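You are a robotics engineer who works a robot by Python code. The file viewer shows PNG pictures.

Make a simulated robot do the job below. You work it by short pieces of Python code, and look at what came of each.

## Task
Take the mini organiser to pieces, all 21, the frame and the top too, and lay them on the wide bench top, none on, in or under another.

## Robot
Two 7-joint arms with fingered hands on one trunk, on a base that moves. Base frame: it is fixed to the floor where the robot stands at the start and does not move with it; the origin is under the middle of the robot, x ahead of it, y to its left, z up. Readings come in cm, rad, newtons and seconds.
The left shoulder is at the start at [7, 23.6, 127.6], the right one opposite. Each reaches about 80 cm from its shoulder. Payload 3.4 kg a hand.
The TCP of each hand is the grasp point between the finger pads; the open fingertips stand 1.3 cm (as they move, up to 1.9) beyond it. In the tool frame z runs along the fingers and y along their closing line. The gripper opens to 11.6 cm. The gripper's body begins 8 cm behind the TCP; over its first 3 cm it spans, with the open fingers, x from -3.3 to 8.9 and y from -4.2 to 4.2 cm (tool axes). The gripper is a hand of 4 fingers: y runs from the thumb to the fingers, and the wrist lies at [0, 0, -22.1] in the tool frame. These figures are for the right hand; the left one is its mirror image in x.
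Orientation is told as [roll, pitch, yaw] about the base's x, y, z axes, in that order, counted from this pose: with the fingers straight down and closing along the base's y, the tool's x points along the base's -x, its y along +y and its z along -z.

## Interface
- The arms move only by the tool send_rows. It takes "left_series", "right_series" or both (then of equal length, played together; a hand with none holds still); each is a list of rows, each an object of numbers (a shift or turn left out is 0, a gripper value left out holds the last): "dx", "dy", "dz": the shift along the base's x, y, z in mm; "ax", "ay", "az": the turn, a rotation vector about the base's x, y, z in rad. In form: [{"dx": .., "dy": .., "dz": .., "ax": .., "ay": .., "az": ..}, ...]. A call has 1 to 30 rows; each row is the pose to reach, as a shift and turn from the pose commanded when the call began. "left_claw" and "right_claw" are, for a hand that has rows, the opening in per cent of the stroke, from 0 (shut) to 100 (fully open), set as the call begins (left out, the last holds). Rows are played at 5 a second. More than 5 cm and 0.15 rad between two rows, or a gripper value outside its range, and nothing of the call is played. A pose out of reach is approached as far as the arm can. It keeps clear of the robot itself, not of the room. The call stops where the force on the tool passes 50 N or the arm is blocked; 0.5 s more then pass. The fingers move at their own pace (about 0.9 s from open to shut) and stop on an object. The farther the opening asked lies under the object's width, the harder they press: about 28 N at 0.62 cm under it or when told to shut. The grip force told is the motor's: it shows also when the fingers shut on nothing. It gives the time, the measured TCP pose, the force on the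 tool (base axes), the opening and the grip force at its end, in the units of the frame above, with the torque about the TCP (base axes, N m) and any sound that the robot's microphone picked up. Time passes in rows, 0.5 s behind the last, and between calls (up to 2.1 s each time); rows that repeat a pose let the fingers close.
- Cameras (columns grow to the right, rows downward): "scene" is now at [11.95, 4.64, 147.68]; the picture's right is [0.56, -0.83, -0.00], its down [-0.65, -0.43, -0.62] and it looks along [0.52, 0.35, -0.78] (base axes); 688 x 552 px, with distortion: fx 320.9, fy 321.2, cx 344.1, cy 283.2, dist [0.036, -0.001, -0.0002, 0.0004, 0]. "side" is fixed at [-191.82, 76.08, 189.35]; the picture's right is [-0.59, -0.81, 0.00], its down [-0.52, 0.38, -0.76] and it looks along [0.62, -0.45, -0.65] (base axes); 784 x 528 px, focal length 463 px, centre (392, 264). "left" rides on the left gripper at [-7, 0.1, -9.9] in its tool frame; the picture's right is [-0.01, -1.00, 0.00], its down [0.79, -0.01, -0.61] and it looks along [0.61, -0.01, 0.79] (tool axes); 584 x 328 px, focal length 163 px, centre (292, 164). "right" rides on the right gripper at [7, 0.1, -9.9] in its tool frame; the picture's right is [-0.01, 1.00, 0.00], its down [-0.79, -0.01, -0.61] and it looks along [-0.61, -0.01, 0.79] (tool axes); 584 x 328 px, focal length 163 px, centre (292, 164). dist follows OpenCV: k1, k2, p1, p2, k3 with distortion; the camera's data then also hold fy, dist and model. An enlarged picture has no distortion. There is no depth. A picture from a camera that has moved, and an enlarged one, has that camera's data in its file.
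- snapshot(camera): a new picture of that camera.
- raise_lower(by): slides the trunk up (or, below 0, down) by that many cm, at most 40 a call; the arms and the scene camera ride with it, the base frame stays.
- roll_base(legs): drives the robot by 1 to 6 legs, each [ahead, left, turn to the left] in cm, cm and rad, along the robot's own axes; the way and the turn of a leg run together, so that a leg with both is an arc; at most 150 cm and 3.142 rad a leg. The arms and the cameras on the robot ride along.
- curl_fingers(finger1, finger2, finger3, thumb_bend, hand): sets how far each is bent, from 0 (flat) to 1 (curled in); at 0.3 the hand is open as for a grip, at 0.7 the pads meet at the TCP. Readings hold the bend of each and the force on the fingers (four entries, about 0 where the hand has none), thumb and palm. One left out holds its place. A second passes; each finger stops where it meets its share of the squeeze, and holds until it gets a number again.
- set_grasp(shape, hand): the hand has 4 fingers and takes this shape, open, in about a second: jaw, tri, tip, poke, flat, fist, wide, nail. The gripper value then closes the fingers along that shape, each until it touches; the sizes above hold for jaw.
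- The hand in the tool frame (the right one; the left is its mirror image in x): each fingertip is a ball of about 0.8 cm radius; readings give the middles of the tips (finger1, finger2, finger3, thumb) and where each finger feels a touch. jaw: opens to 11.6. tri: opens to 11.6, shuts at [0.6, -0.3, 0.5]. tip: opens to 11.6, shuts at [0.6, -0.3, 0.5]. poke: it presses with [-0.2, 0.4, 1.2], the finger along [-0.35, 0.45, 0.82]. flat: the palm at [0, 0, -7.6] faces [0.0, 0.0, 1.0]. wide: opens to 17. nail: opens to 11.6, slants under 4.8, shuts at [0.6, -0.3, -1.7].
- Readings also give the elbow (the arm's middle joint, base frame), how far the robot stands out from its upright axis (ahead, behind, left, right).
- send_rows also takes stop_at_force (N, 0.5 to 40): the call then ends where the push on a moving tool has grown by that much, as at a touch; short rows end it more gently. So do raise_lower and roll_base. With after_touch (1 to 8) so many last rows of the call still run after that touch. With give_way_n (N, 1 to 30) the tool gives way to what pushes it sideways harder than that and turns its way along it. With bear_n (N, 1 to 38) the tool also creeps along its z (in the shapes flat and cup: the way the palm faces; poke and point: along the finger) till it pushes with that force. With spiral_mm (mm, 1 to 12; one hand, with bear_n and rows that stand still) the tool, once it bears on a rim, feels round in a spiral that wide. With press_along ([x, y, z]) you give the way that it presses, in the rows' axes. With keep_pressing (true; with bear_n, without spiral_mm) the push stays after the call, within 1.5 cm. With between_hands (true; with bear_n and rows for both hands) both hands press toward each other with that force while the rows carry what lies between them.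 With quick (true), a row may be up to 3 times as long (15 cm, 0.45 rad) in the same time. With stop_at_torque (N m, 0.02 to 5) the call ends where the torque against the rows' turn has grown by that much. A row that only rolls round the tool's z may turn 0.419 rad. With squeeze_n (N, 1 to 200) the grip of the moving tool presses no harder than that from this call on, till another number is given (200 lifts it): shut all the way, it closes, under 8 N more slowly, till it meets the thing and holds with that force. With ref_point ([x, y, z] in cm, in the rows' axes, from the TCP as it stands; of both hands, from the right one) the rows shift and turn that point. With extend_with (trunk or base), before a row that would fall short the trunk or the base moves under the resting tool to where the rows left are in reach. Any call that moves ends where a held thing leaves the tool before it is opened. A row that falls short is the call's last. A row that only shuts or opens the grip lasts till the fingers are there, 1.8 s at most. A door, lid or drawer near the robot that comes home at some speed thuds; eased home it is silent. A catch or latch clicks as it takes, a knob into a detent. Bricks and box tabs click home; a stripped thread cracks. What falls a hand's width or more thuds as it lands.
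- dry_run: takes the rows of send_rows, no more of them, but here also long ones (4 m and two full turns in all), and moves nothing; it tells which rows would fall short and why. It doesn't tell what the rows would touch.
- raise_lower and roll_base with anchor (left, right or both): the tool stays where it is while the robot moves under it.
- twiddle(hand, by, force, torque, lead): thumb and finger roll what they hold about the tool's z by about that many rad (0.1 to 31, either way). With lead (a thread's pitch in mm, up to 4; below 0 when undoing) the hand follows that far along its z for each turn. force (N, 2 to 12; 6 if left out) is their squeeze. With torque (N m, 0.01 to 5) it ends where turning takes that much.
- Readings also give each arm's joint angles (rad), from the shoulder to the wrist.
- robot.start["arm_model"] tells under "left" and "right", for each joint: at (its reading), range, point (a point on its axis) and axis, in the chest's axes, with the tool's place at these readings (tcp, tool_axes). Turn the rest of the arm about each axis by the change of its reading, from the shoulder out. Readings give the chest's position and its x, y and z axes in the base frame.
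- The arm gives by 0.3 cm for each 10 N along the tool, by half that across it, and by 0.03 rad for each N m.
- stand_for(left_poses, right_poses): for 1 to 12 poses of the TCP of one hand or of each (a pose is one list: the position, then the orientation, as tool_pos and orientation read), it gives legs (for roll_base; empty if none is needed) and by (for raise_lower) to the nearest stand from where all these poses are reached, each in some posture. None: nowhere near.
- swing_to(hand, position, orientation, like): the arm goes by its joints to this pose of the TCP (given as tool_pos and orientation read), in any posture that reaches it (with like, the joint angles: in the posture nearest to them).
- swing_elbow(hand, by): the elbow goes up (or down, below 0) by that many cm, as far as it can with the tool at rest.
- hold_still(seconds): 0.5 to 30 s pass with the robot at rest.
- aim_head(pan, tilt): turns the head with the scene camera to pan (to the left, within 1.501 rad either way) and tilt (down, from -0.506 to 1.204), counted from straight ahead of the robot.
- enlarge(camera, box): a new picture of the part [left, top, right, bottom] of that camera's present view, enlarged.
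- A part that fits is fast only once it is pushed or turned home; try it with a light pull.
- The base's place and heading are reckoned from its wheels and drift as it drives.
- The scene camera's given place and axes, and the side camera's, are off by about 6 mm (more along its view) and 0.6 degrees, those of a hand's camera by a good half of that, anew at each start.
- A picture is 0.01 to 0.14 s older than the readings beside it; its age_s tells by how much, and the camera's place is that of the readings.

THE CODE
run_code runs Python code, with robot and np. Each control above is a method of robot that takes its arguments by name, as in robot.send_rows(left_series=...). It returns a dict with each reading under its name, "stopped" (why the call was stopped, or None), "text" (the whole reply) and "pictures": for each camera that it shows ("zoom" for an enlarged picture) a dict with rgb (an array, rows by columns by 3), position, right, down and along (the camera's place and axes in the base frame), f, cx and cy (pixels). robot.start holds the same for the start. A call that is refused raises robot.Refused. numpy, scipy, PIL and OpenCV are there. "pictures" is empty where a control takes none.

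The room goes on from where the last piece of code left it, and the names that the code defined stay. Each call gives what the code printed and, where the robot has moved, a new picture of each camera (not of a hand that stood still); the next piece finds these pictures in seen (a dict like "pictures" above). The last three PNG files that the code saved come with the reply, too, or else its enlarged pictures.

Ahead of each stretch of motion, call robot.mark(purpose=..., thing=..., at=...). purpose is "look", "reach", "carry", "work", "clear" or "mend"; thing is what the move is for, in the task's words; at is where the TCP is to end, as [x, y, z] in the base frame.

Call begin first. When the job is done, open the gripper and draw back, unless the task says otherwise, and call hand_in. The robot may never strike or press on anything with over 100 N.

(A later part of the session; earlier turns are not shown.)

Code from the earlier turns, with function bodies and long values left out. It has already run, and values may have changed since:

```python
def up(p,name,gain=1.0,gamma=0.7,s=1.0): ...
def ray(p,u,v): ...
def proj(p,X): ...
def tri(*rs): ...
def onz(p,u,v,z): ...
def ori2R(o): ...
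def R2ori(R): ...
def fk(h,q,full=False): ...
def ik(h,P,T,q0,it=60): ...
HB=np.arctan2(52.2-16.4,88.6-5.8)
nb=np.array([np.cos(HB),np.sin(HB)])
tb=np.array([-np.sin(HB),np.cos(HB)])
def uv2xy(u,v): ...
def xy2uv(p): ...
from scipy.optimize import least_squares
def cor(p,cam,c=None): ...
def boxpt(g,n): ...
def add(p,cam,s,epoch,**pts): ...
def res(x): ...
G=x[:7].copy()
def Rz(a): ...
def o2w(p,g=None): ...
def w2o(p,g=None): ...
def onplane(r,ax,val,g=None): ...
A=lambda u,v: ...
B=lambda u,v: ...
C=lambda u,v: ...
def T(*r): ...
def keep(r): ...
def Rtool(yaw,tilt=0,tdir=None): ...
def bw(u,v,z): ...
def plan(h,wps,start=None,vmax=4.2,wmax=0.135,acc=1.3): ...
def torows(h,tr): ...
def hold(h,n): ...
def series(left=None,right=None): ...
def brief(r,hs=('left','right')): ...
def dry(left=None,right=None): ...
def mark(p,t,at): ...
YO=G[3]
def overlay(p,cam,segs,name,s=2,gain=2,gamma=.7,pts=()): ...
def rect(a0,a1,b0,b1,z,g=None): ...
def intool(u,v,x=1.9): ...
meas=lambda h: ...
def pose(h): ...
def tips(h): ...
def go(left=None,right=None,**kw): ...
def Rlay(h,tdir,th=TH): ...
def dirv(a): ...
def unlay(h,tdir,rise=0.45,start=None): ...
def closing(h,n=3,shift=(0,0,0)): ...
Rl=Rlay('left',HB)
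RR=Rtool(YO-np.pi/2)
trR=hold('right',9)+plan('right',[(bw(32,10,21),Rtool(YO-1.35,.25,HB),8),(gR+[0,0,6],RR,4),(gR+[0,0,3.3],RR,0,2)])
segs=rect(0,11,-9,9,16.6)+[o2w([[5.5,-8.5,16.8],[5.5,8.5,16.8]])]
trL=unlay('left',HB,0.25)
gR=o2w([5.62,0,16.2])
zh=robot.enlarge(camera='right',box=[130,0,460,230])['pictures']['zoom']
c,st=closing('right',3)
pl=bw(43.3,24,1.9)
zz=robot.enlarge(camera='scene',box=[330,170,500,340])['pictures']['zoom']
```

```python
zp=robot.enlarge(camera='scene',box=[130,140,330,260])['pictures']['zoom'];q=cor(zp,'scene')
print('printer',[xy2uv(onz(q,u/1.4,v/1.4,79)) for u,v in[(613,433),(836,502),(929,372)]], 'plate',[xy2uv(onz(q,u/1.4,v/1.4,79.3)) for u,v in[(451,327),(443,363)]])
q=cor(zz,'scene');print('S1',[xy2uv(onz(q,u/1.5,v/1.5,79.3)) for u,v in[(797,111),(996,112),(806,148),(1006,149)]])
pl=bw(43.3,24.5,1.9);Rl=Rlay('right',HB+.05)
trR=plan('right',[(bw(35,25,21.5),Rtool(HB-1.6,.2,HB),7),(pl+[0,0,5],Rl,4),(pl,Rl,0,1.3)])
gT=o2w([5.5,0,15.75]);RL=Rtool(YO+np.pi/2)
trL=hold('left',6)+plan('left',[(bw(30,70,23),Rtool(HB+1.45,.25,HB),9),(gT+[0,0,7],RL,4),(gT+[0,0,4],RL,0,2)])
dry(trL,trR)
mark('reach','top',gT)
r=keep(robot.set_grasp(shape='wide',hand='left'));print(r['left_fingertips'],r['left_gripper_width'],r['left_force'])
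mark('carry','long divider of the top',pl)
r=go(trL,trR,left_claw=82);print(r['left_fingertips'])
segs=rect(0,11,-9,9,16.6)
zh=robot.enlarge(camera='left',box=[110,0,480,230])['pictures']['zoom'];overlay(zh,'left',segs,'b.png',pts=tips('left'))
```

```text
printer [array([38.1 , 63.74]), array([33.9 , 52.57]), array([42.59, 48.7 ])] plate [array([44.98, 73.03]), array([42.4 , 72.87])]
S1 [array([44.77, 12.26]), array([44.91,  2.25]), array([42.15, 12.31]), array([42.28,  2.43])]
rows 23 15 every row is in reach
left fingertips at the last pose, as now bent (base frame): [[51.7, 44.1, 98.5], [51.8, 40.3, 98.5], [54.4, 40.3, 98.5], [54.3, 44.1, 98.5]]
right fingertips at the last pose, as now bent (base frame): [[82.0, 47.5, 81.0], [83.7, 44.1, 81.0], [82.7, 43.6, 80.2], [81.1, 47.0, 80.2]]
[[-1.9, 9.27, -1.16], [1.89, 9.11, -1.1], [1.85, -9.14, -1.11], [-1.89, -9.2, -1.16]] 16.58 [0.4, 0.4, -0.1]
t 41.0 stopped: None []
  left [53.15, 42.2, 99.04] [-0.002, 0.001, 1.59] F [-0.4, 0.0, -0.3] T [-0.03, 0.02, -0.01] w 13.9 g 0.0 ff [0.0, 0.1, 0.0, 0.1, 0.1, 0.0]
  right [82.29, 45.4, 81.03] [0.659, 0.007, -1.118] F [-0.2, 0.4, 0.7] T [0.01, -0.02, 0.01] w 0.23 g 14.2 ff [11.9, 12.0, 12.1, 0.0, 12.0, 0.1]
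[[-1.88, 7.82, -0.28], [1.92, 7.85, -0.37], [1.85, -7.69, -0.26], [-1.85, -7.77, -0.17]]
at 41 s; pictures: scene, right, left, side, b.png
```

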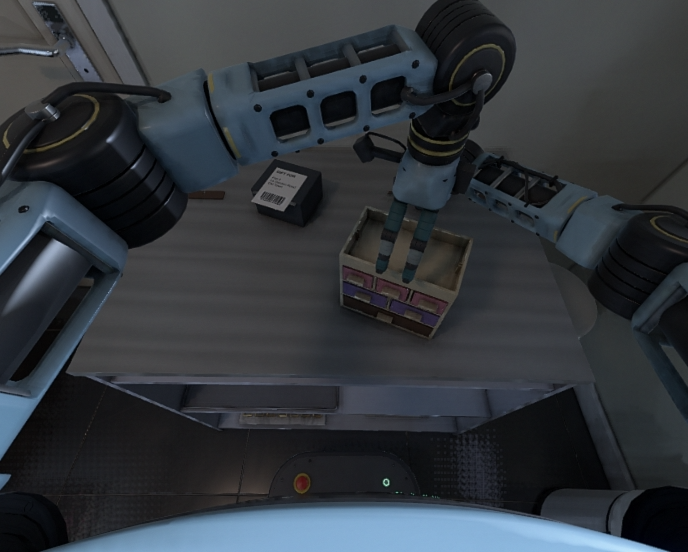

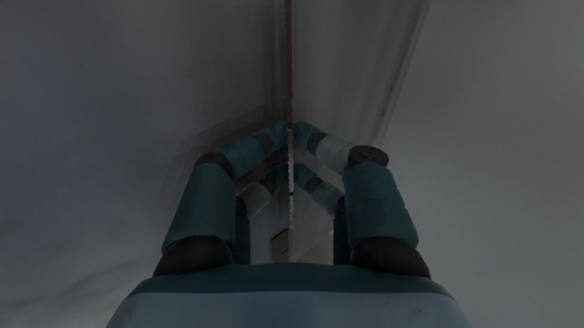

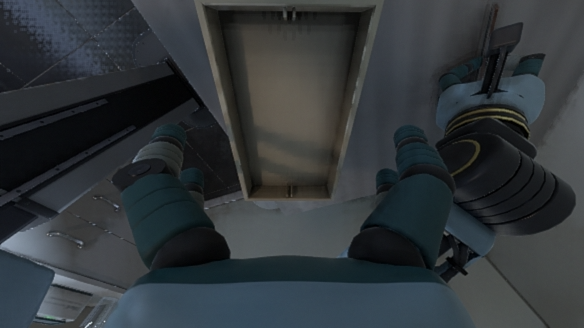

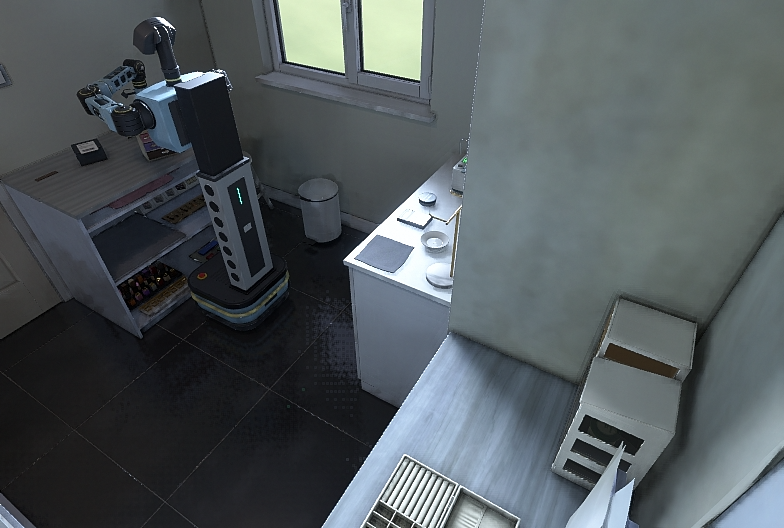

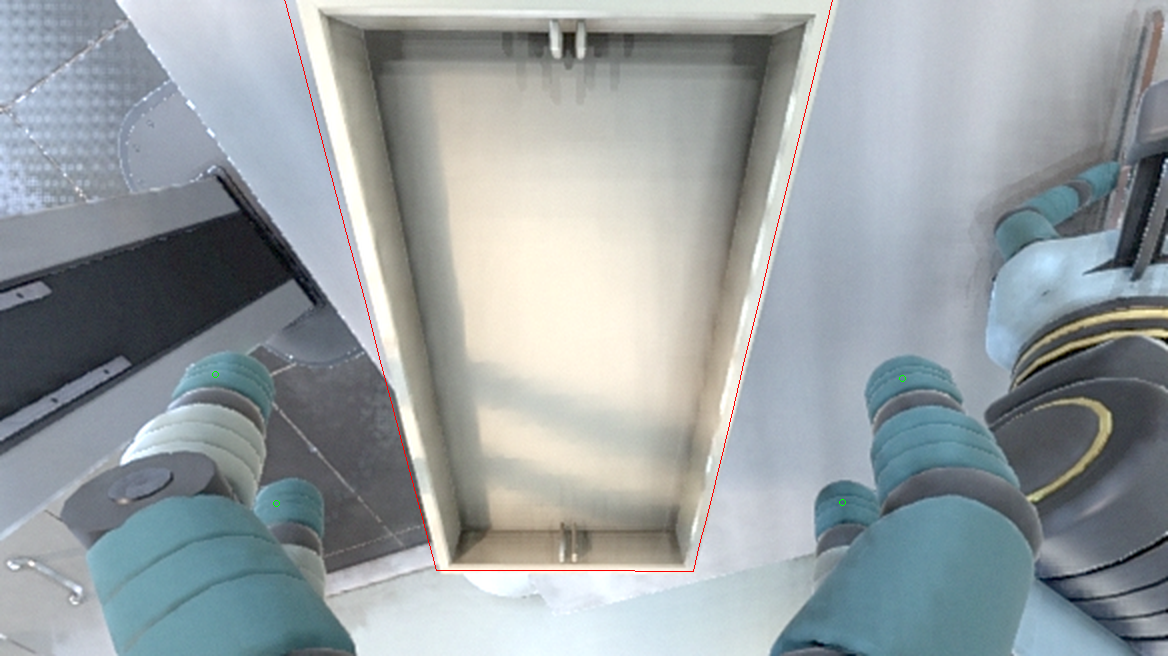

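```python
G[2]=79.05
gT=o2w([5.55,0,15.95]);mark('reach','top',gT)
r=go(plan('left',[(gT,RL,0,1.5)]))
pT=bw(22.8,56.5,1.9)
if r['stopped'] is None:
    mark('carry','top',pT)
    c,st=closing('left',3)
    r=go(c+plan('left',[(st[0]+[0,0,2.2],None,0,.6)],start=st),left_claw=50,squeeze_n=14);print(r['left_fingertips'],r.get('left_touch'))
zz=robot.enlarge(camera='scene',box=[320,180,490,350])['pictures']['zoom'];up(zz,'a.png',2.2,.7,1.6)
```

```text
t 42.3 stopped: None []
  left [53.34, 42.21, 95.11] [-0.002, -0.001, 1.59] F [0.2, 0.1, 0.0] T [0.01, -0.04, 0.02] w 13.9 g 0.0 ff [0.1, 0.1, 0.0, 0.1, 0.1, 0.1]
t 45.0 stopped: None ['heard: pop']
  left [53.19, 42.35, 97.2] [-0.002, -0.001, 1.59] F [0.0, -0.4, -1.7] T [0.0, 0.01, 0.01] w 10.79 g 13.7 ff [15.8, 15.6, 14.5, 0.0, 16.9, 0.0]
[[-1.92, 6.23, 0.47], [1.91, 6.22, 0.5], [1.88, -6.16, 0.55], [-1.94, -6.12, 0.53]] [[-1.93, 5.61, -0.57], [1.83, 5.62, -0.62], [1.95, -5.42, -0.62], [-1.93, -5.37, -0.64]]
at 45 s; pictures: scene, left, side, a.png
```

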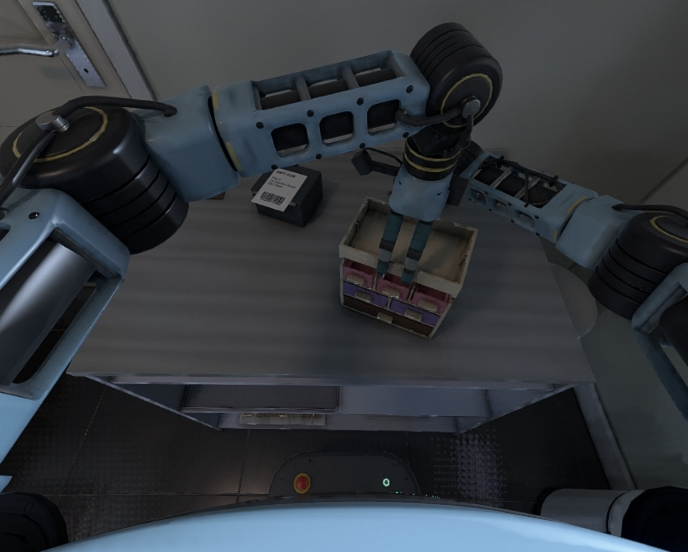

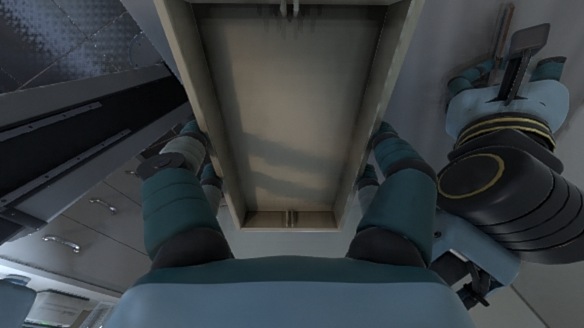

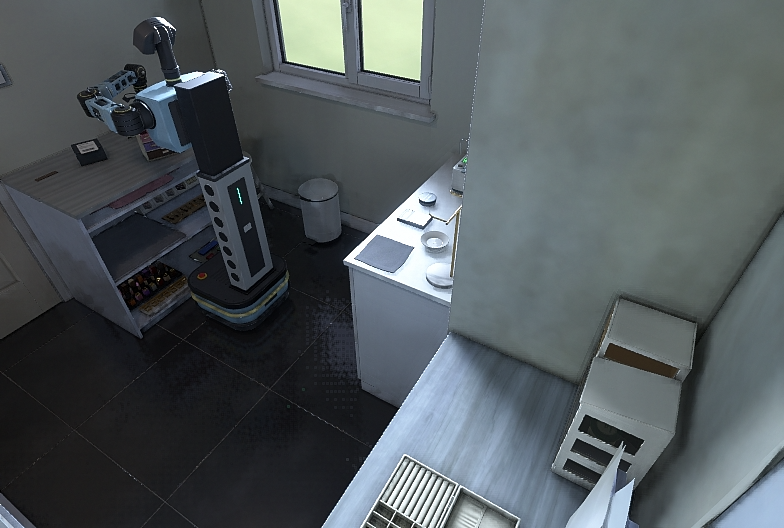

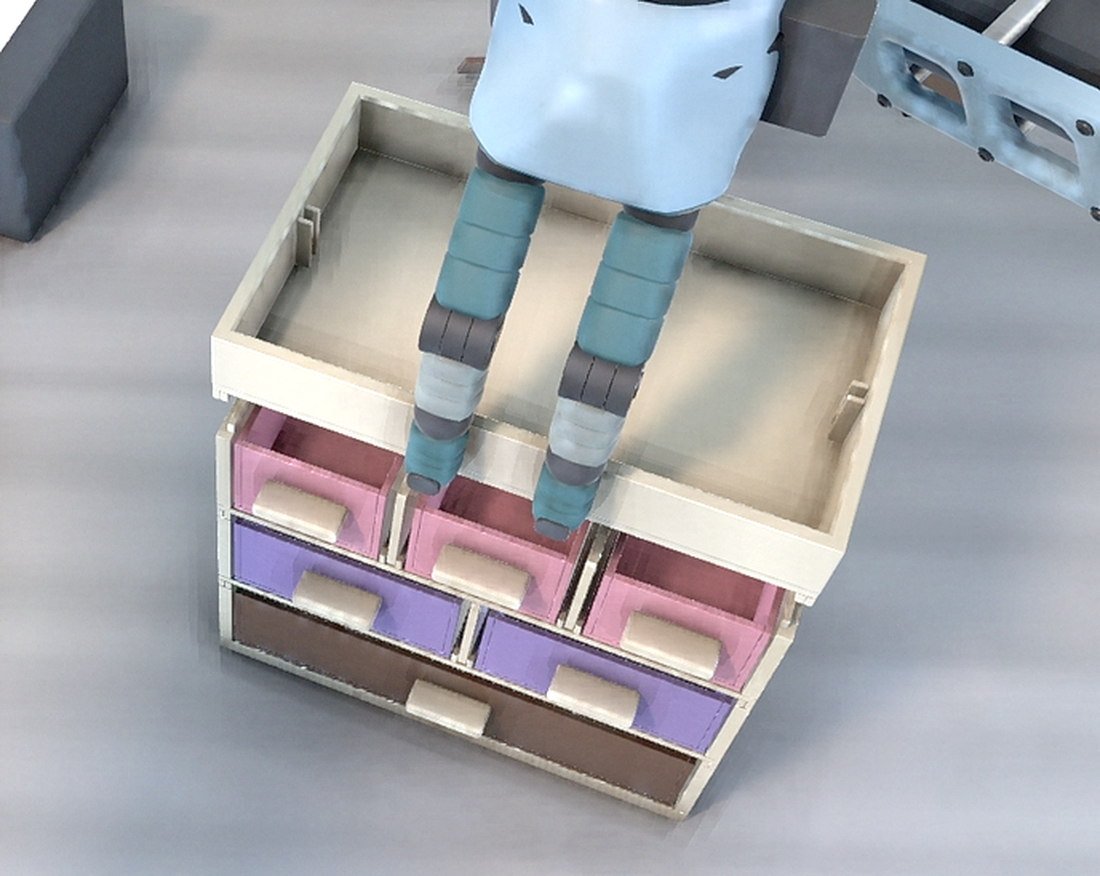

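```python
RT=Rtool(HB+np.pi/2)
p0=pose('left')[0]
pT=bw(22.8,56.8,3.0)
trL=plan('left',[(p0+[0,0,1.2],None,1.0),(bw(22.3,56.8,18.5),RT,6),(pT,RT,0,3)])
td=HB+.05;p,R=pose('right');d=dirv(td)
trR=hold('right',5)+plan('right',[(p+[0,0,.25]-d*3.6,None,1.0,1.1),(p+[0,0,6]-d*4.5-np.r_[tb,0]*3,None,0,3)])
dry(trL,trR)
mark('carry','top',bw(22.8,56.8,2.2))
r=go(trL,trR,right_claw=9)
if r['stopped'] is None:
    r=go(plan('left',[(bw(22.8,56.8,1.7),RT,0,.3)]),stop_at_force=3)
y4=robot.enlarge(camera='scene',box=[320,190,490,350])['pictures']['zoom'];up(y4,'a.png',2.2,.7,1.8)
```

```text
rows 14 12 every row is in reach
left fingertips at the last pose, as now bent (base frame): [[44.1, 66.2, 81.4], [45.6, 62.7, 81.4], [56.8, 67.6, 81.4], [55.3, 71.1, 81.4]]
right fingertips at the last pose, as now bent (base frame): [[79.2, 42.7, 87.0], [80.9, 39.3, 87.0], [79.9, 38.8, 86.2], [78.1, 42.2, 86.3]]
t 48.9 stopped: None []
  left [50.44, 66.71, 81.76] [0.0, -0.003, 1.978] F [-0.9, 1.5, -1.2] T [0.0, 0.02, -0.01] w 10.79 g 14.0 ff [15.4, 15.3, 14.3, 0.1, 16.6, 0.1]
  right [79.33, 40.85, 87.08] [0.659, 0.007, -1.118] F [0.0, -0.4, 0.0] T [0.0, 0.0, 0.01] w 1.01 g 0.0 ff [0.0, 0.0, 0.0, 0.0, 0.0, 0.0]
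  (reset left off by [-0.11 -0.03  0.57] )
t 50.4 stopped: stopped in row 5 (left hand): the force on the tool changed by as much as was asked; the commanded pose now lies on the row's line, as far along as the tool got []
  left [50.48, 66.95, 81.27] [0.002, -0.001, 1.978] F [-0.3, -0.4, 0.4] T [-0.03, 0.04, 0.05] w 10.76 g 14.0 ff [15.6, 15.0, 13.5, 0.0, 17.3, 0.1]
at 50 s; pictures: scene, right, left, side, a.png
```

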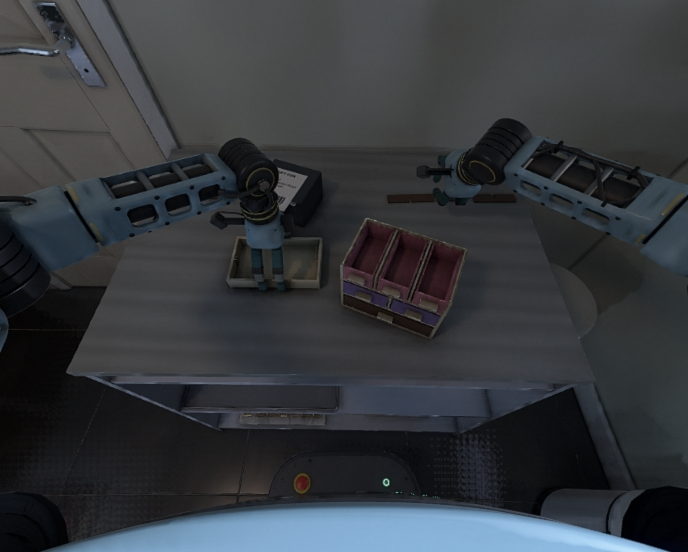

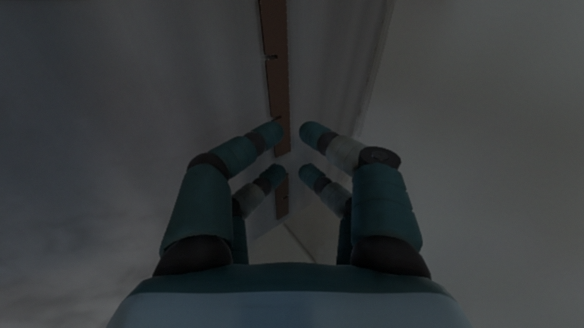

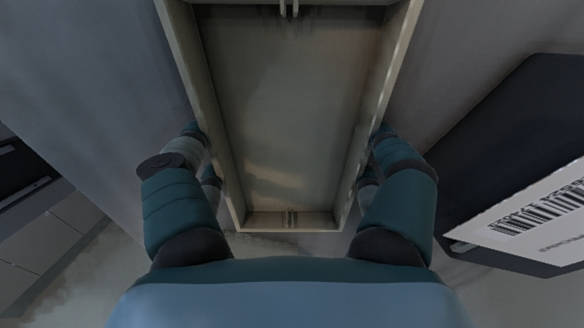

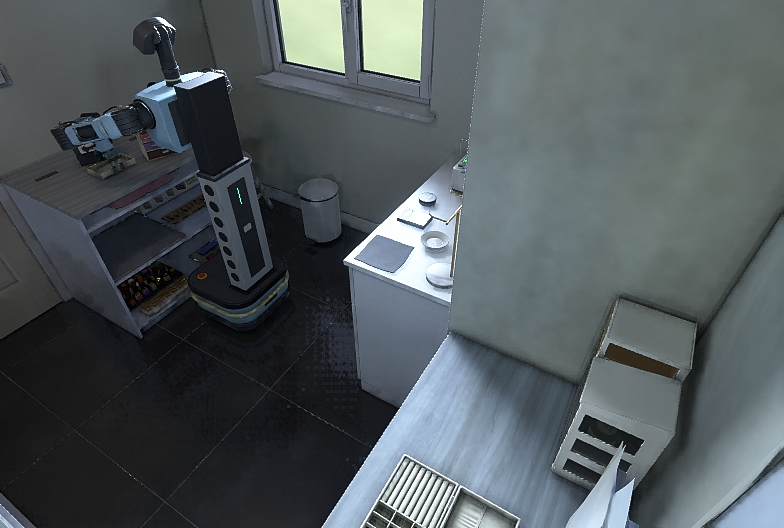

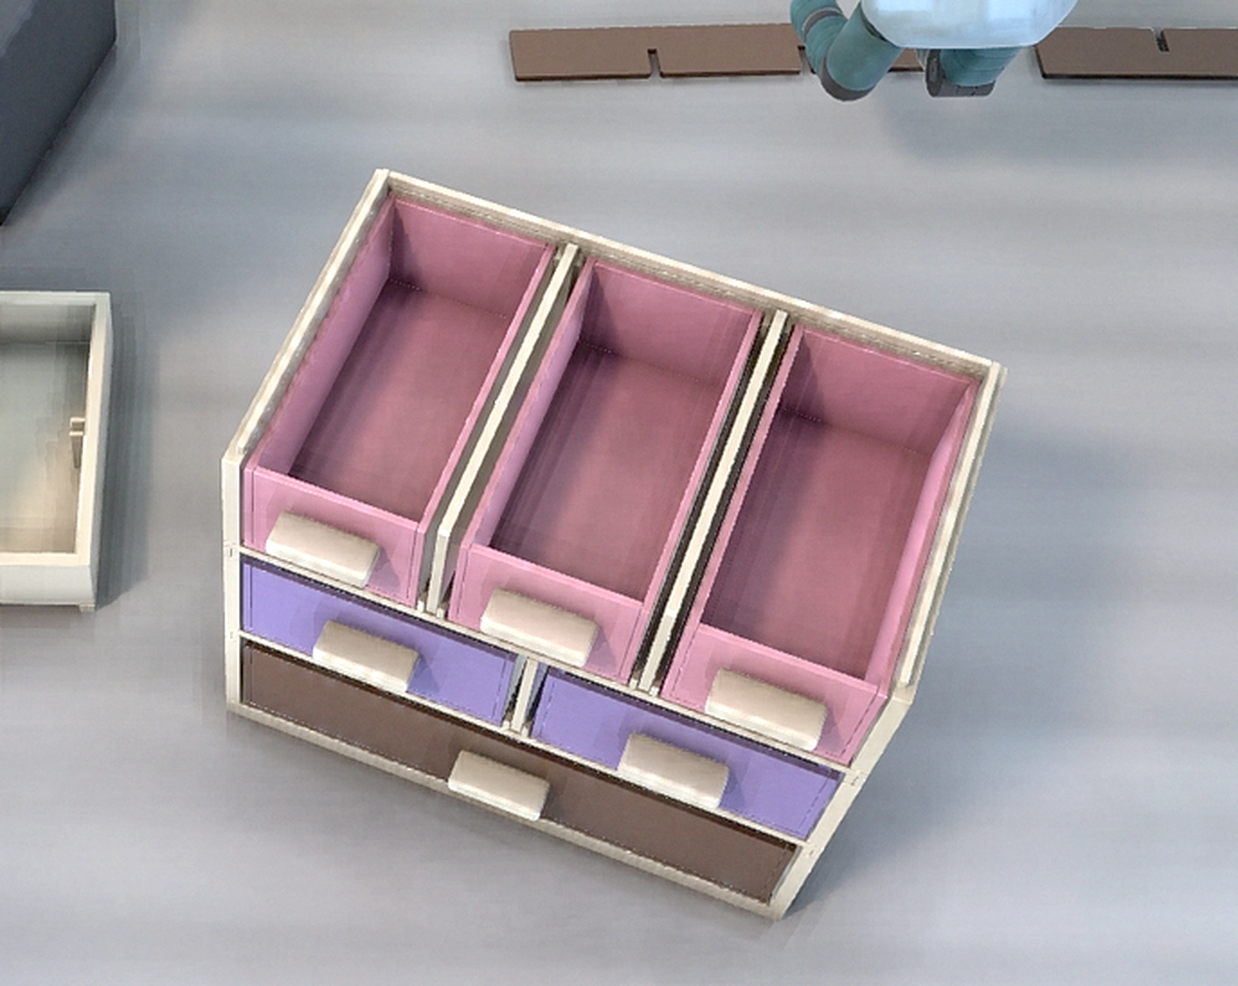

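```python
q=cor(y4,'scene');A=lambda u,v:ray(q,u/1.8,v/1.8)
print('bottom corners',onplane(A(228,709),2,0),onplane(A(782,918),2,0))
print('tier top corners',[onplane(A(*p),2,13.77) for p in[(222,460),(908,702),(1007,368)]],[onplane(A(*p),2,14.12) for p in[(378,169),(1000,364)]])
for n,p in dict(L_fl=(245,465),L_fr=(429,526),M_fl=(458,543),M_fr=(654,606),R_fl=(690,622),R_fr=(890,690)).items(): print(n,onplane(A(*p),0,0.0),onplane(A(*p),2,13.6))
for n,p in dict(L_bl=(392,195),L_br=(558,247),M_bl=(588,260),M_br=(762,314),R_bl=(796,326),R_br=(982,381)).items(): print(n,onplane(A(*p),2,13.6))
print('floor back',onplane(A(390,278),0,10.2),onplane(A(580,343),0,10.2))
for n,p in dict(P1f=(441,535),P1b=(573,245),P2f=(672,612),P2b=(783,312)).items(): print(n,onplane(A(*p),2,13.9))
print('handle top',onplane(A(722,669),0,0),onplane(A(827,706),0,0),onplane(A(706,700),2,12.0),onplane(A(815,738),2,12.0))
```

```text
bottom corners [0.1  8.97 0.  ] [ 0.2  -9.07  0.  ]
tier top corners [array([ 0.02,  8.97, 13.77]), array([ 0.05, -9.  , 13.77]), array([11.07, -9.04, 13.77])] [array([10.8 ,  8.88, 14.12]), array([10.82, -8.8 , 14.12])]
L_fl [ 0.    8.31 13.94] [ 0.22  8.41 13.6 ]
L_fr [ 0.    3.27 14.12] [ 0.34  3.35 13.6 ]
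M_fl [ 0.    2.47 13.83] [ 0.15  2.5  13.6 ]
M_fr [ 0.   -2.62 14.1 ] [ 0.33 -2.61 13.6 ]
R_fl [ 0.   -3.56 13.96] [ 0.24 -3.56 13.6 ]
R_fr [ 0.   -8.49 14.08] [ 0.31 -8.54 13.6 ]
L_bl [10.49  8.3  13.6 ]
L_br [10.52  3.34 13.6 ]
M_bl [10.39  2.42 13.6 ]
M_br [10.44 -2.54 13.6 ]
R_bl [10.39 -3.5  13.6 ]
R_br [10.53 -8.55 13.6 ]
floor back [10.2   8.05 10.44] [10.2   2.11 10.31]
P1f [ 0.01  2.93 13.9 ]
P1b [10.48  2.93 13.9 ]
P2f [ 0.14 -3.07 13.9 ]
P2b [10.46 -3.05 13.9 ]
handle top [ 0.   -4.69 12.42] [ 0.   -7.36 12.44] [-0.76 -4.58 12.  ] [-0.72 -7.36 12.  ]
at 50 s; pictures: none, as the robot has not moved
```

```python
p,R=pose('left')
trL=[(p,R)]+plan('left',[(p+[0,0,8]-np.r_[nb,0]*1.0,None,0,2.5)])
mark('clear','top',trL[-1][0])
r=go(trL,left_claw=78)
mark('reach','left pink drawer',o2w([0.2,5.9,13.6]))
r=keep(robot.set_grasp(shape='tip',hand='right'));print(r['right_fingertips'],r['right_bend'],r['right_gripper_width'],r['right_force'])
```

```text
t 52.9 stopped: None []
  left [49.74, 66.56, 89.33] [0.0, -0.003, 1.978] F [0.3, -0.2, -0.2] T [0.01, -0.01, 0.04] w 13.3 g 0.2 ff [0.1, 0.0, 0.0, 0.1, 0.0, 0.1]
[[1.93, 6.45, 0.61], [-1.95, 6.34, 0.56], [-1.88, -6.41, 0.62], [1.87, -6.55, 0.5]] [0.31, 0.31, 0.31, 0.3] 11.58 [0.0, -0.1, -1.2]
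at 54 s; pictures: scene, right, left, side
```

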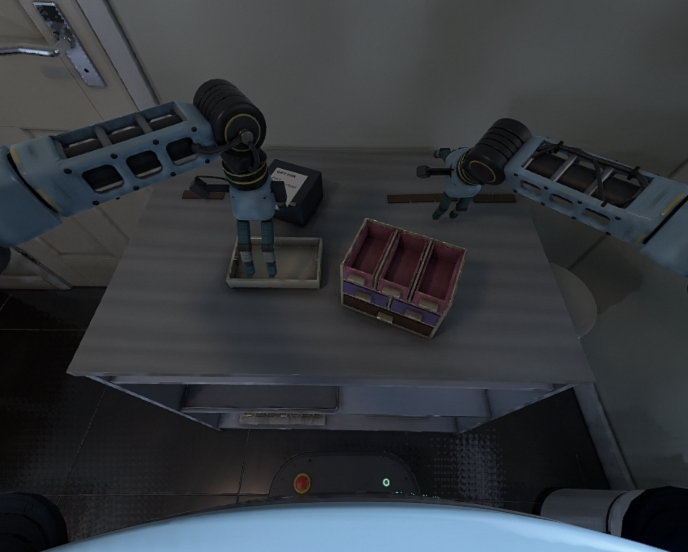

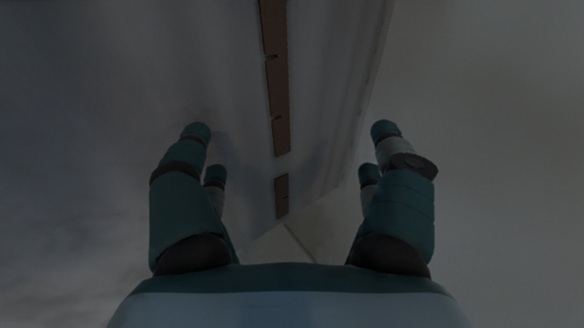

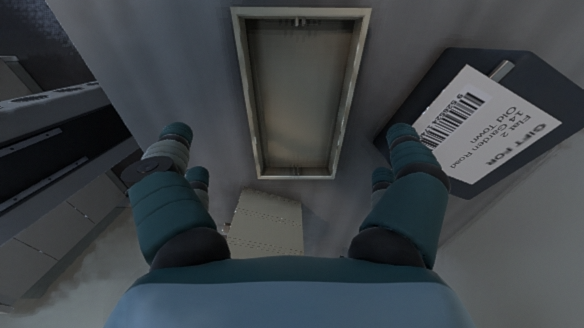

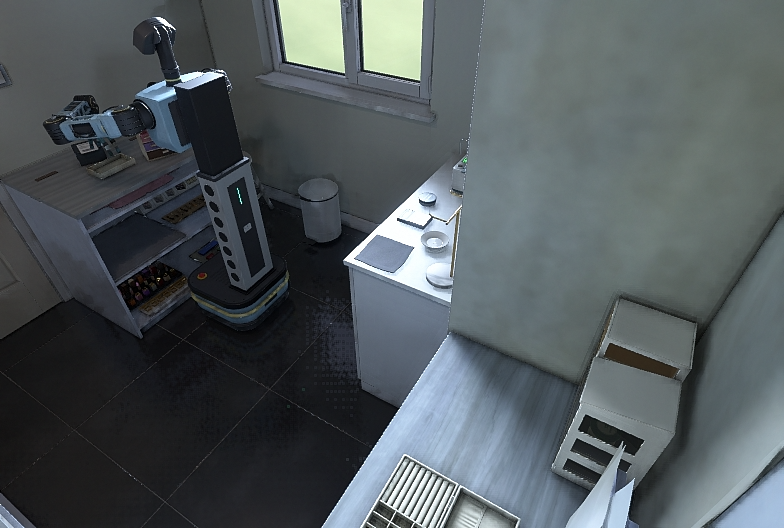

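```python
gP=o2w([0.5,5.3,13.6]);p,R=pose('right')
trR=plan('right',[(bw(34,24,21),Rtool(HB-1.6,.25,HB),7),(gP+[1,-1,6],RR,4),(gP+[0,0,3.2],RR,0,2)])
dry(right=trR)
r=go(right=trR,right_claw=17);print(r['right_fingertips'],r['right_bend'])
def pinkseg(b): return rect(0.1,10.45,b-2.52,b+2.52,13.7)
segs=pinkseg(5.95)+pinkseg(0)+pinkseg(-5.95)
zh=robot.enlarge(camera='right',box=[110,20,480,250])['pictures']['zoom'];overlay(zh,'right',segs,'a.png',pts=tips('right'))
zz=robot.enlarge(camera='scene',box=[290,170,490,350])['pictures']['zoom'];overlay(zz,'scene',segs,'b.png',1.6,pts=tips('right'))
```

```text
rows 0 13 every row is in reach
right fingertips at the last pose, as now bent (base frame): [[54.4, 49.5, 95.4], [54.4, 45.7, 95.5], [41.6, 45.5, 95.5], [41.5, 49.3, 95.5]]
t 57.6 stopped: None []
  right [48.21, 47.66, 96.0] [-0.004, 0.0, -1.556] F [-0.3, 0.3, -0.2] T [-0.05, 0.0, 0.01] w 1.98 g 0.1 ff [0.0, 0.0, 0.0, 0.1, 0.0, 0.0]
[[1.96, 1.78, 0.56], [-1.96, 1.83, 0.48], [-1.86, -1.77, 0.51], [1.91, -1.81, 0.47]] [0.63, 0.63, 0.63, 0.63]
at 58 s; pictures: scene, right, side, a.png, b.png
```

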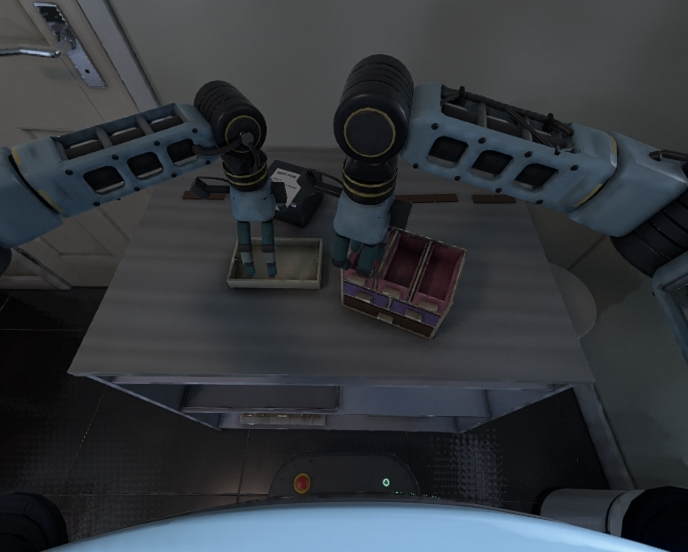

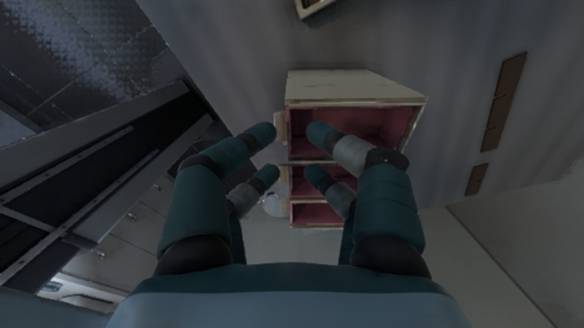

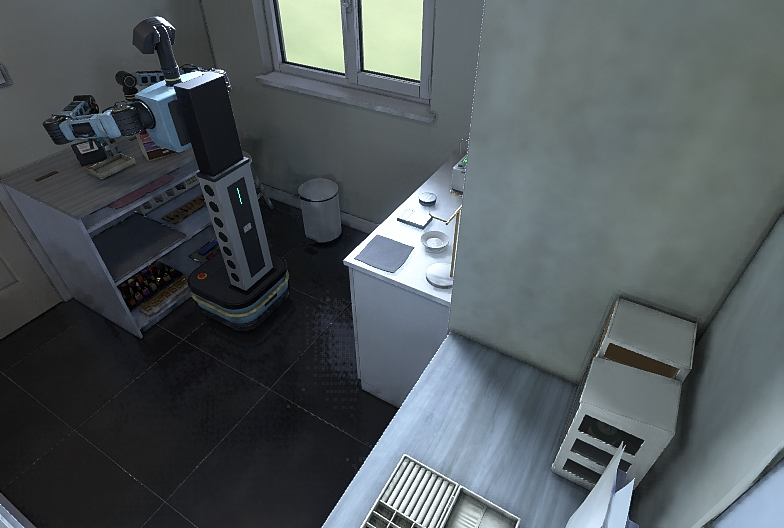

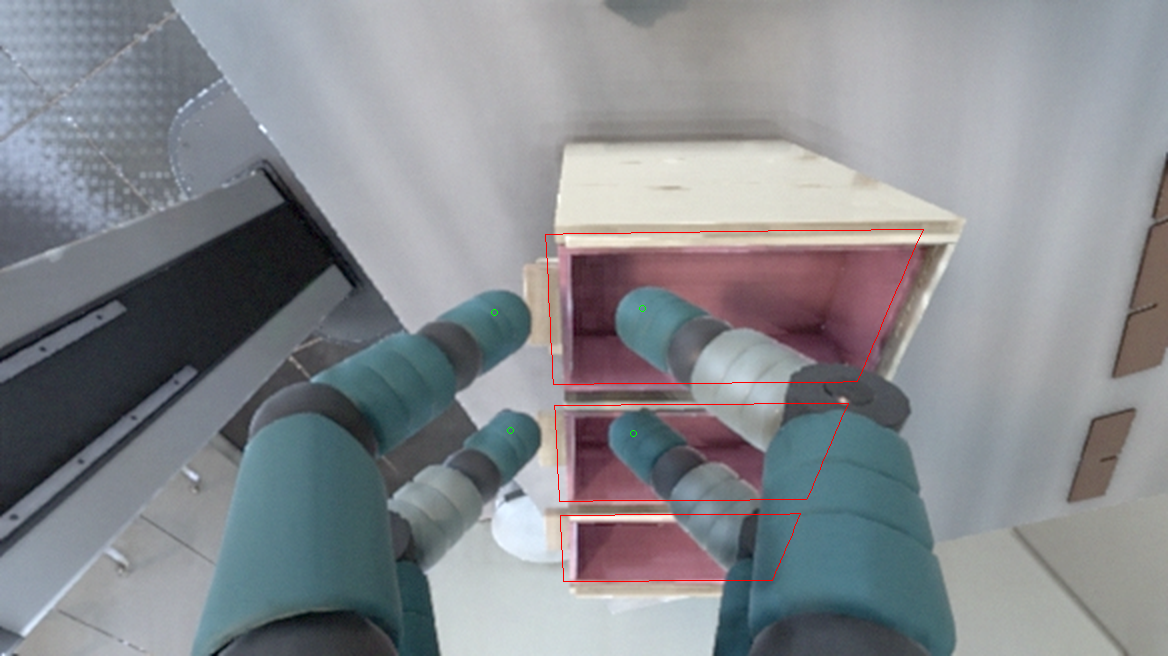

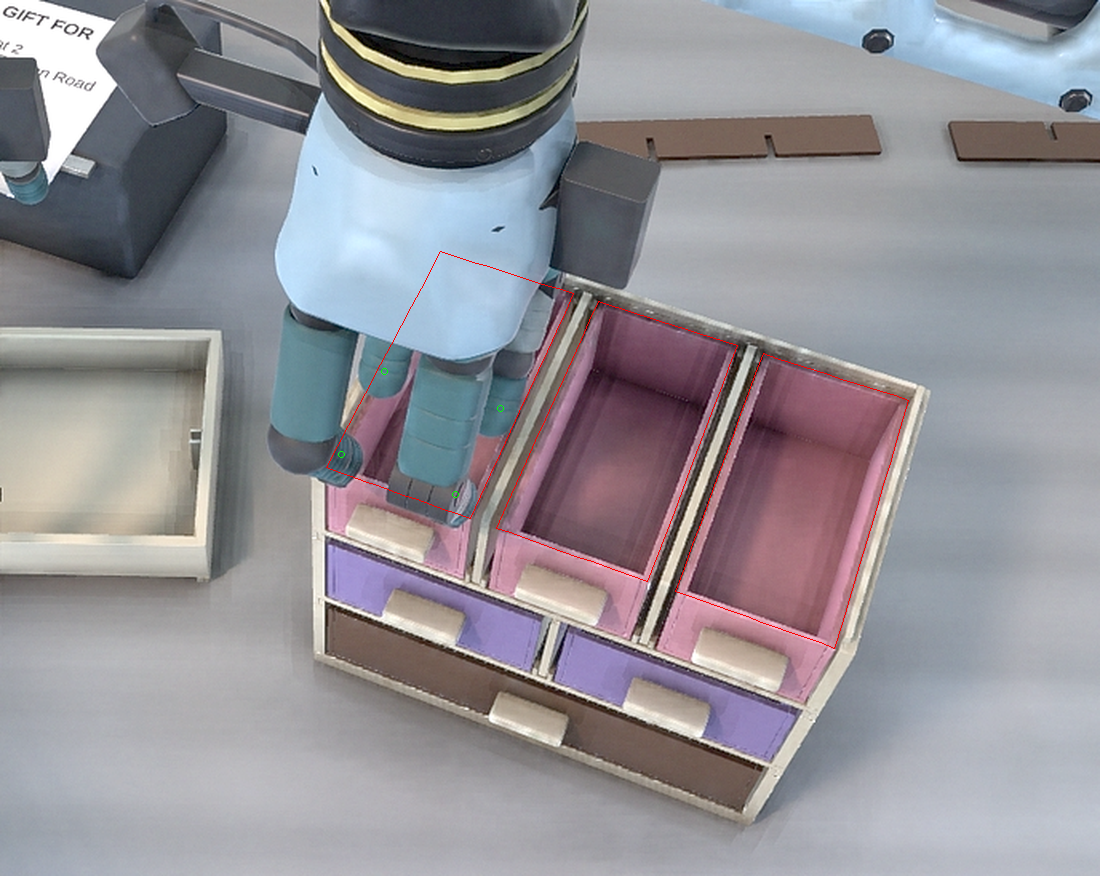

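```python
zq=robot.enlarge(camera='right',box=[262,62,436,236])['pictures']['zoom'];up(zq,'a.png',2.2,.7,3);print(zq['rgb'].shape)
zq2=robot.enlarge(camera='right',box=[262,90,352,170])['pictures']['zoom'];up(zq2,'b.png',2.2,.7,2)
```

```text
(328, 584, 3)
at 58 s; pictures: a.png, b.png
```

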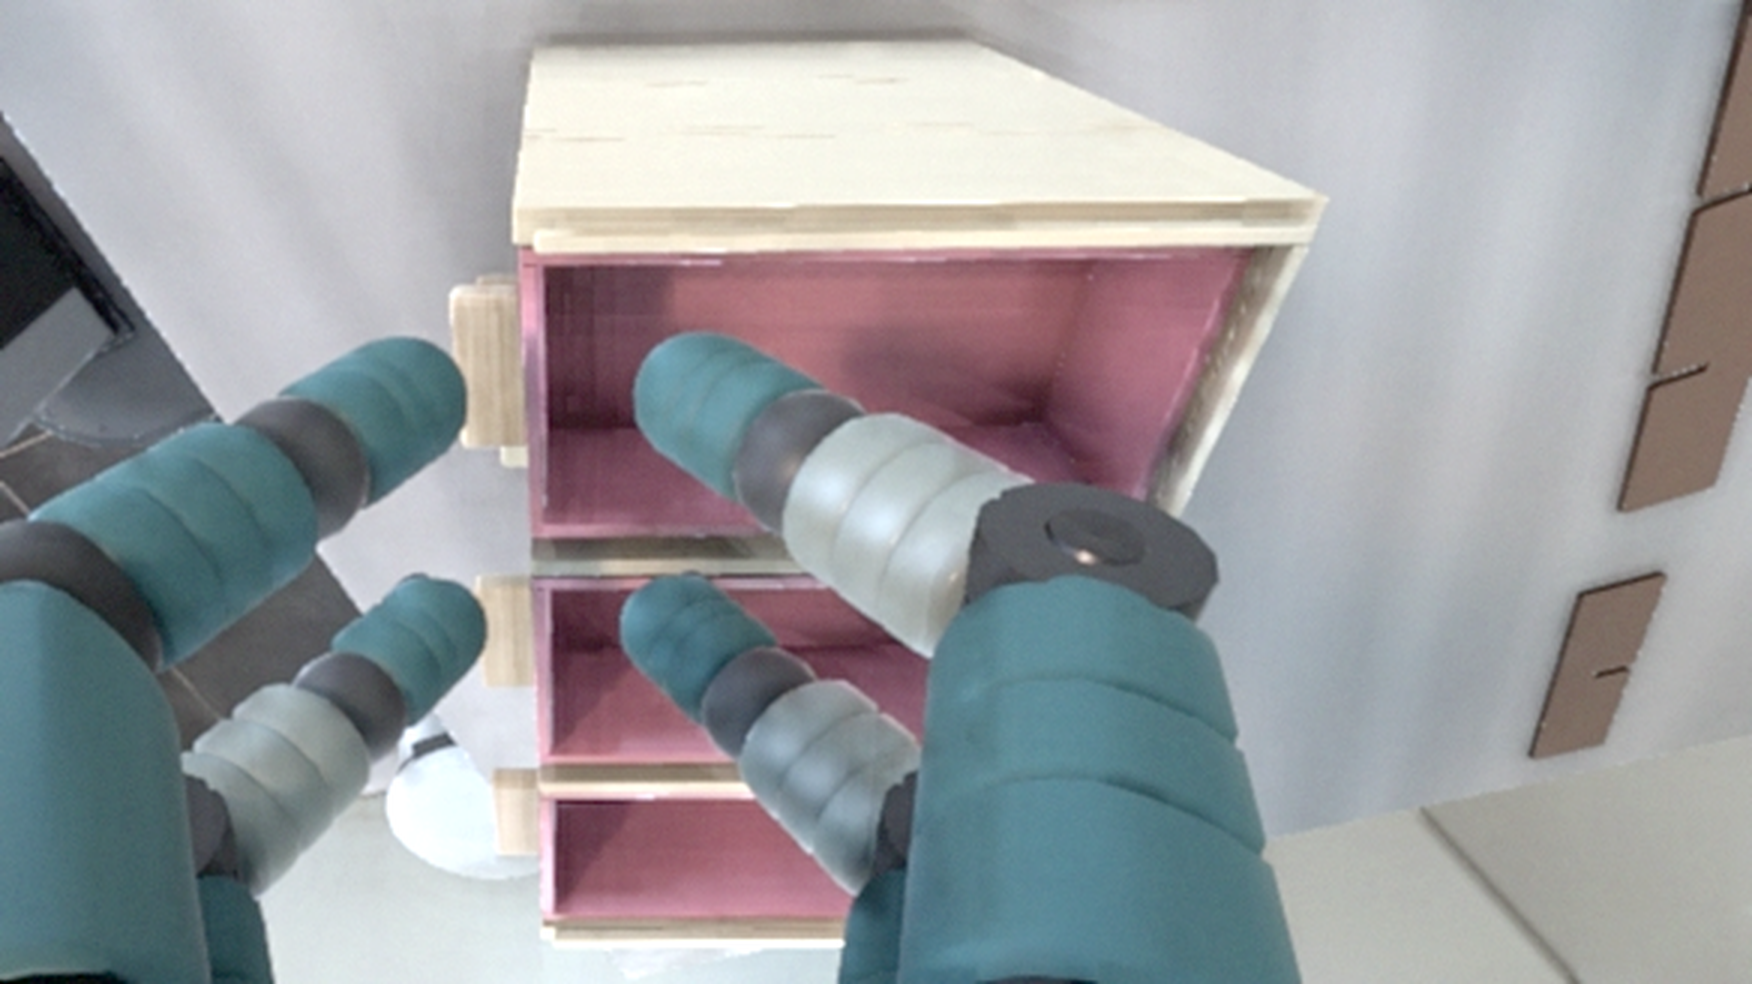

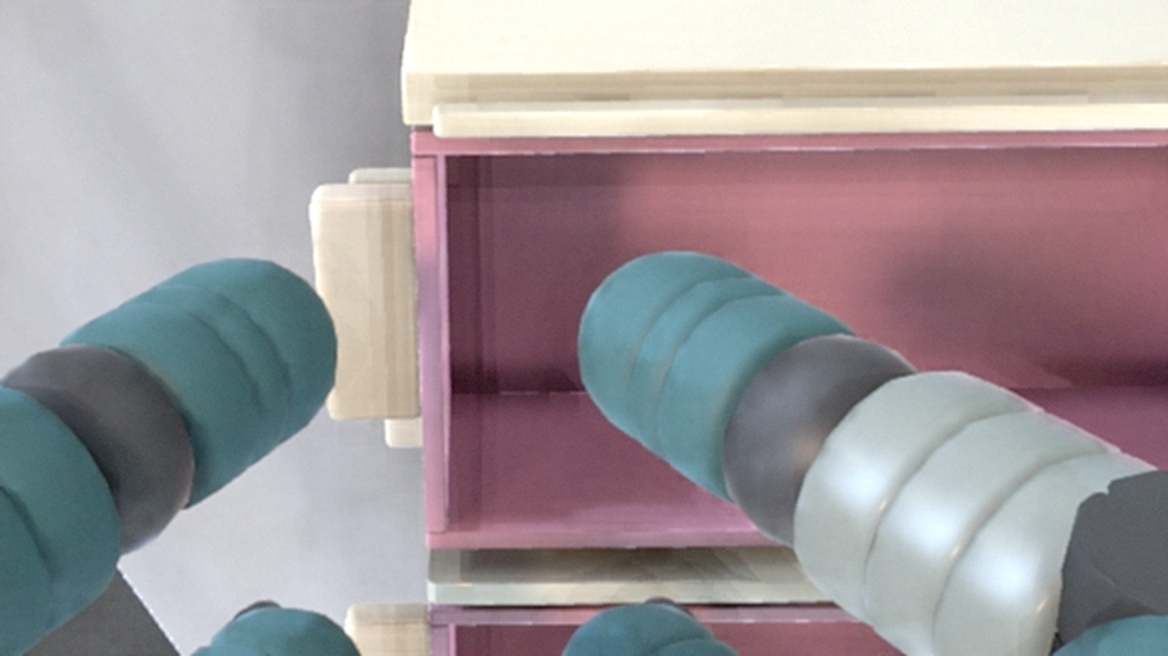

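```python
def pnp(p,cam,s,pairs,g0=None,free=(0,1,2,3)):
    q=cor(p,cam);g0=np.array((G if g0 is None else g0)[:4],float)
    uv=np.array([a for a,b in pairs],float)/s;X=np.array([b for a,b in pairs],float)
    def f(x):
        g=g0.copy();g[list(free)]=x;return (proj(q,o2w(X,g))-uv).ravel()*s
    so=least_squares(f,g0[list(free)]);g=g0.copy();g[list(free)]=so.x
    print('pnp',np.round(g,3),'shift',np.round(g-g0,3),'res',np.round(so.fun,1));return g
print(proj(cor(zq,'right'),tips('right'))*3)
g=pnp(zq,'right',3,[((514,208),(0,9,13.77)),((1328,198),(11,9,13.77)),((533,45),(0,9,0)),((978,39),(11,9,0)),((553,941),(.25,-8.78,14.12))])
print('cmd',pose('right')[0],'meas',meas('right')[0])
Hq=lambda u,v:ray(cor(zq2,'right'),u/2,v/2);q=cor(y4,'scene');A=lambda u,v:ray(q,u/1.8,v/1.8)
def T2(rh,ra):
    o,d=rh;o=o2w(w2o(o,g));d=Rz(G[3]-g[3])@d;X,e=tri((o,d),ra);return w2o(X),e
print('drawer front right top',T2(Hq(427,547),A(429,526)),'front left',T2(Hq(412,133),A(245,465)))
print('handle tip left',T2(Hq(313,200),A(267,541)),'right',T2(Hq(329,416),A(363,574)),'root right',T2(Hq(418,416),A(379,545)))
print('wall',onplane(Hq(416,350),2,13.6,g),onplane(Hq(447,350),2,13.6,g))
```

```text
[[686.02 373.96]
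 [668.9  621.42]
 [425.49 616.29]
 [393.28 382.99]]
pnp [47.98 41.89 79.1   0.02] shift [ 0.41 -0.22  0.05 -0.  ] res [ 1.6 -1.7  1.3 -2.   2.9  2.3 -7.7  1.9 -0.5  2.8]
cmd [48.03 47.49 95.89] meas [48.21 47.66 96.  ]
drawer front right top (array([ 0.13,  3.39, 13.75]), [0.12, 0.12]) front left (array([ 0.07,  8.38, 13.79]), [0.04, 0.04])
handle tip left (array([-1.1 ,  7.25, 12.53]), [0.04, 0.04]) right (array([-1.11,  4.58, 12.59]), [0.05, 0.05]) root right (array([-0.04,  4.53, 12.5 ]), [0.03, 0.03])
wall [-0.01  6.01 13.6 ] [ 0.33  6.   13.6 ]
at 58 s; pictures: none, as the robot has not moved
```

```python
PH=0.55
def Rpink(yaw): return Rtool(yaw-np.pi/2,PH,yaw+np.pi/2)
def tcp_for(P,R,off=(-1.9,0,.45)): return np.array(P)-R@np.array(off)
RP=Rpink(YO)
gP=tcp_for(o2w([0.27,5.75,13.27]),RP)
mark('reach','left pink drawer',gP)
tr=plan('right',[(gP+[0,0,2.4],RP,1.2),(gP,RP,0,.9)]);dry(right=tr)
r=go(right=tr);print(w2o(tips('right')))
zh=robot.enlarge(camera='right',box=[212,95,392,225])['pictures']['zoom'];overlay(zh,'right',segs,'a.png',pts=tips('right'))
zz=robot.enlarge(camera='scene',box=[325,215,425,315])['pictures']['zoom'];overlay(zz,'scene',segs,'b.png',1.6,pts=tips('right'))
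zs=robot.enlarge(camera='left',box=[200,160,330,260])['pictures']['zoom'];up(zs,'c.png',2,.7,1.6)
```

```text
rows 0 9 every row is in reach
right fingertips at the last pose, as now bent (base frame): [[49.4, 51.2, 94.3], [49.5, 47.9, 92.4], [45.9, 47.8, 92.4], [45.8, 51.1, 94.3]]
t 60.0 stopped: None []
  right [47.67, 49.11, 93.73] [0.001, 0.549, -1.551] F [1.0, 0.1, -0.2] T [0.04, 0.01, -0.01] w 1.98 g 0.0 ff [0.0, 0.0, 0.0, 0.1, 0.1, 0.0]
[[ 2.03  8.96 15.23]
 [ 2.08  5.57 13.25]
 [-1.52  5.68 13.27]
 [-1.56  8.88 15.27]]
at 60 s; pictures: scene, right, side, a.png, b.png, c.png
```

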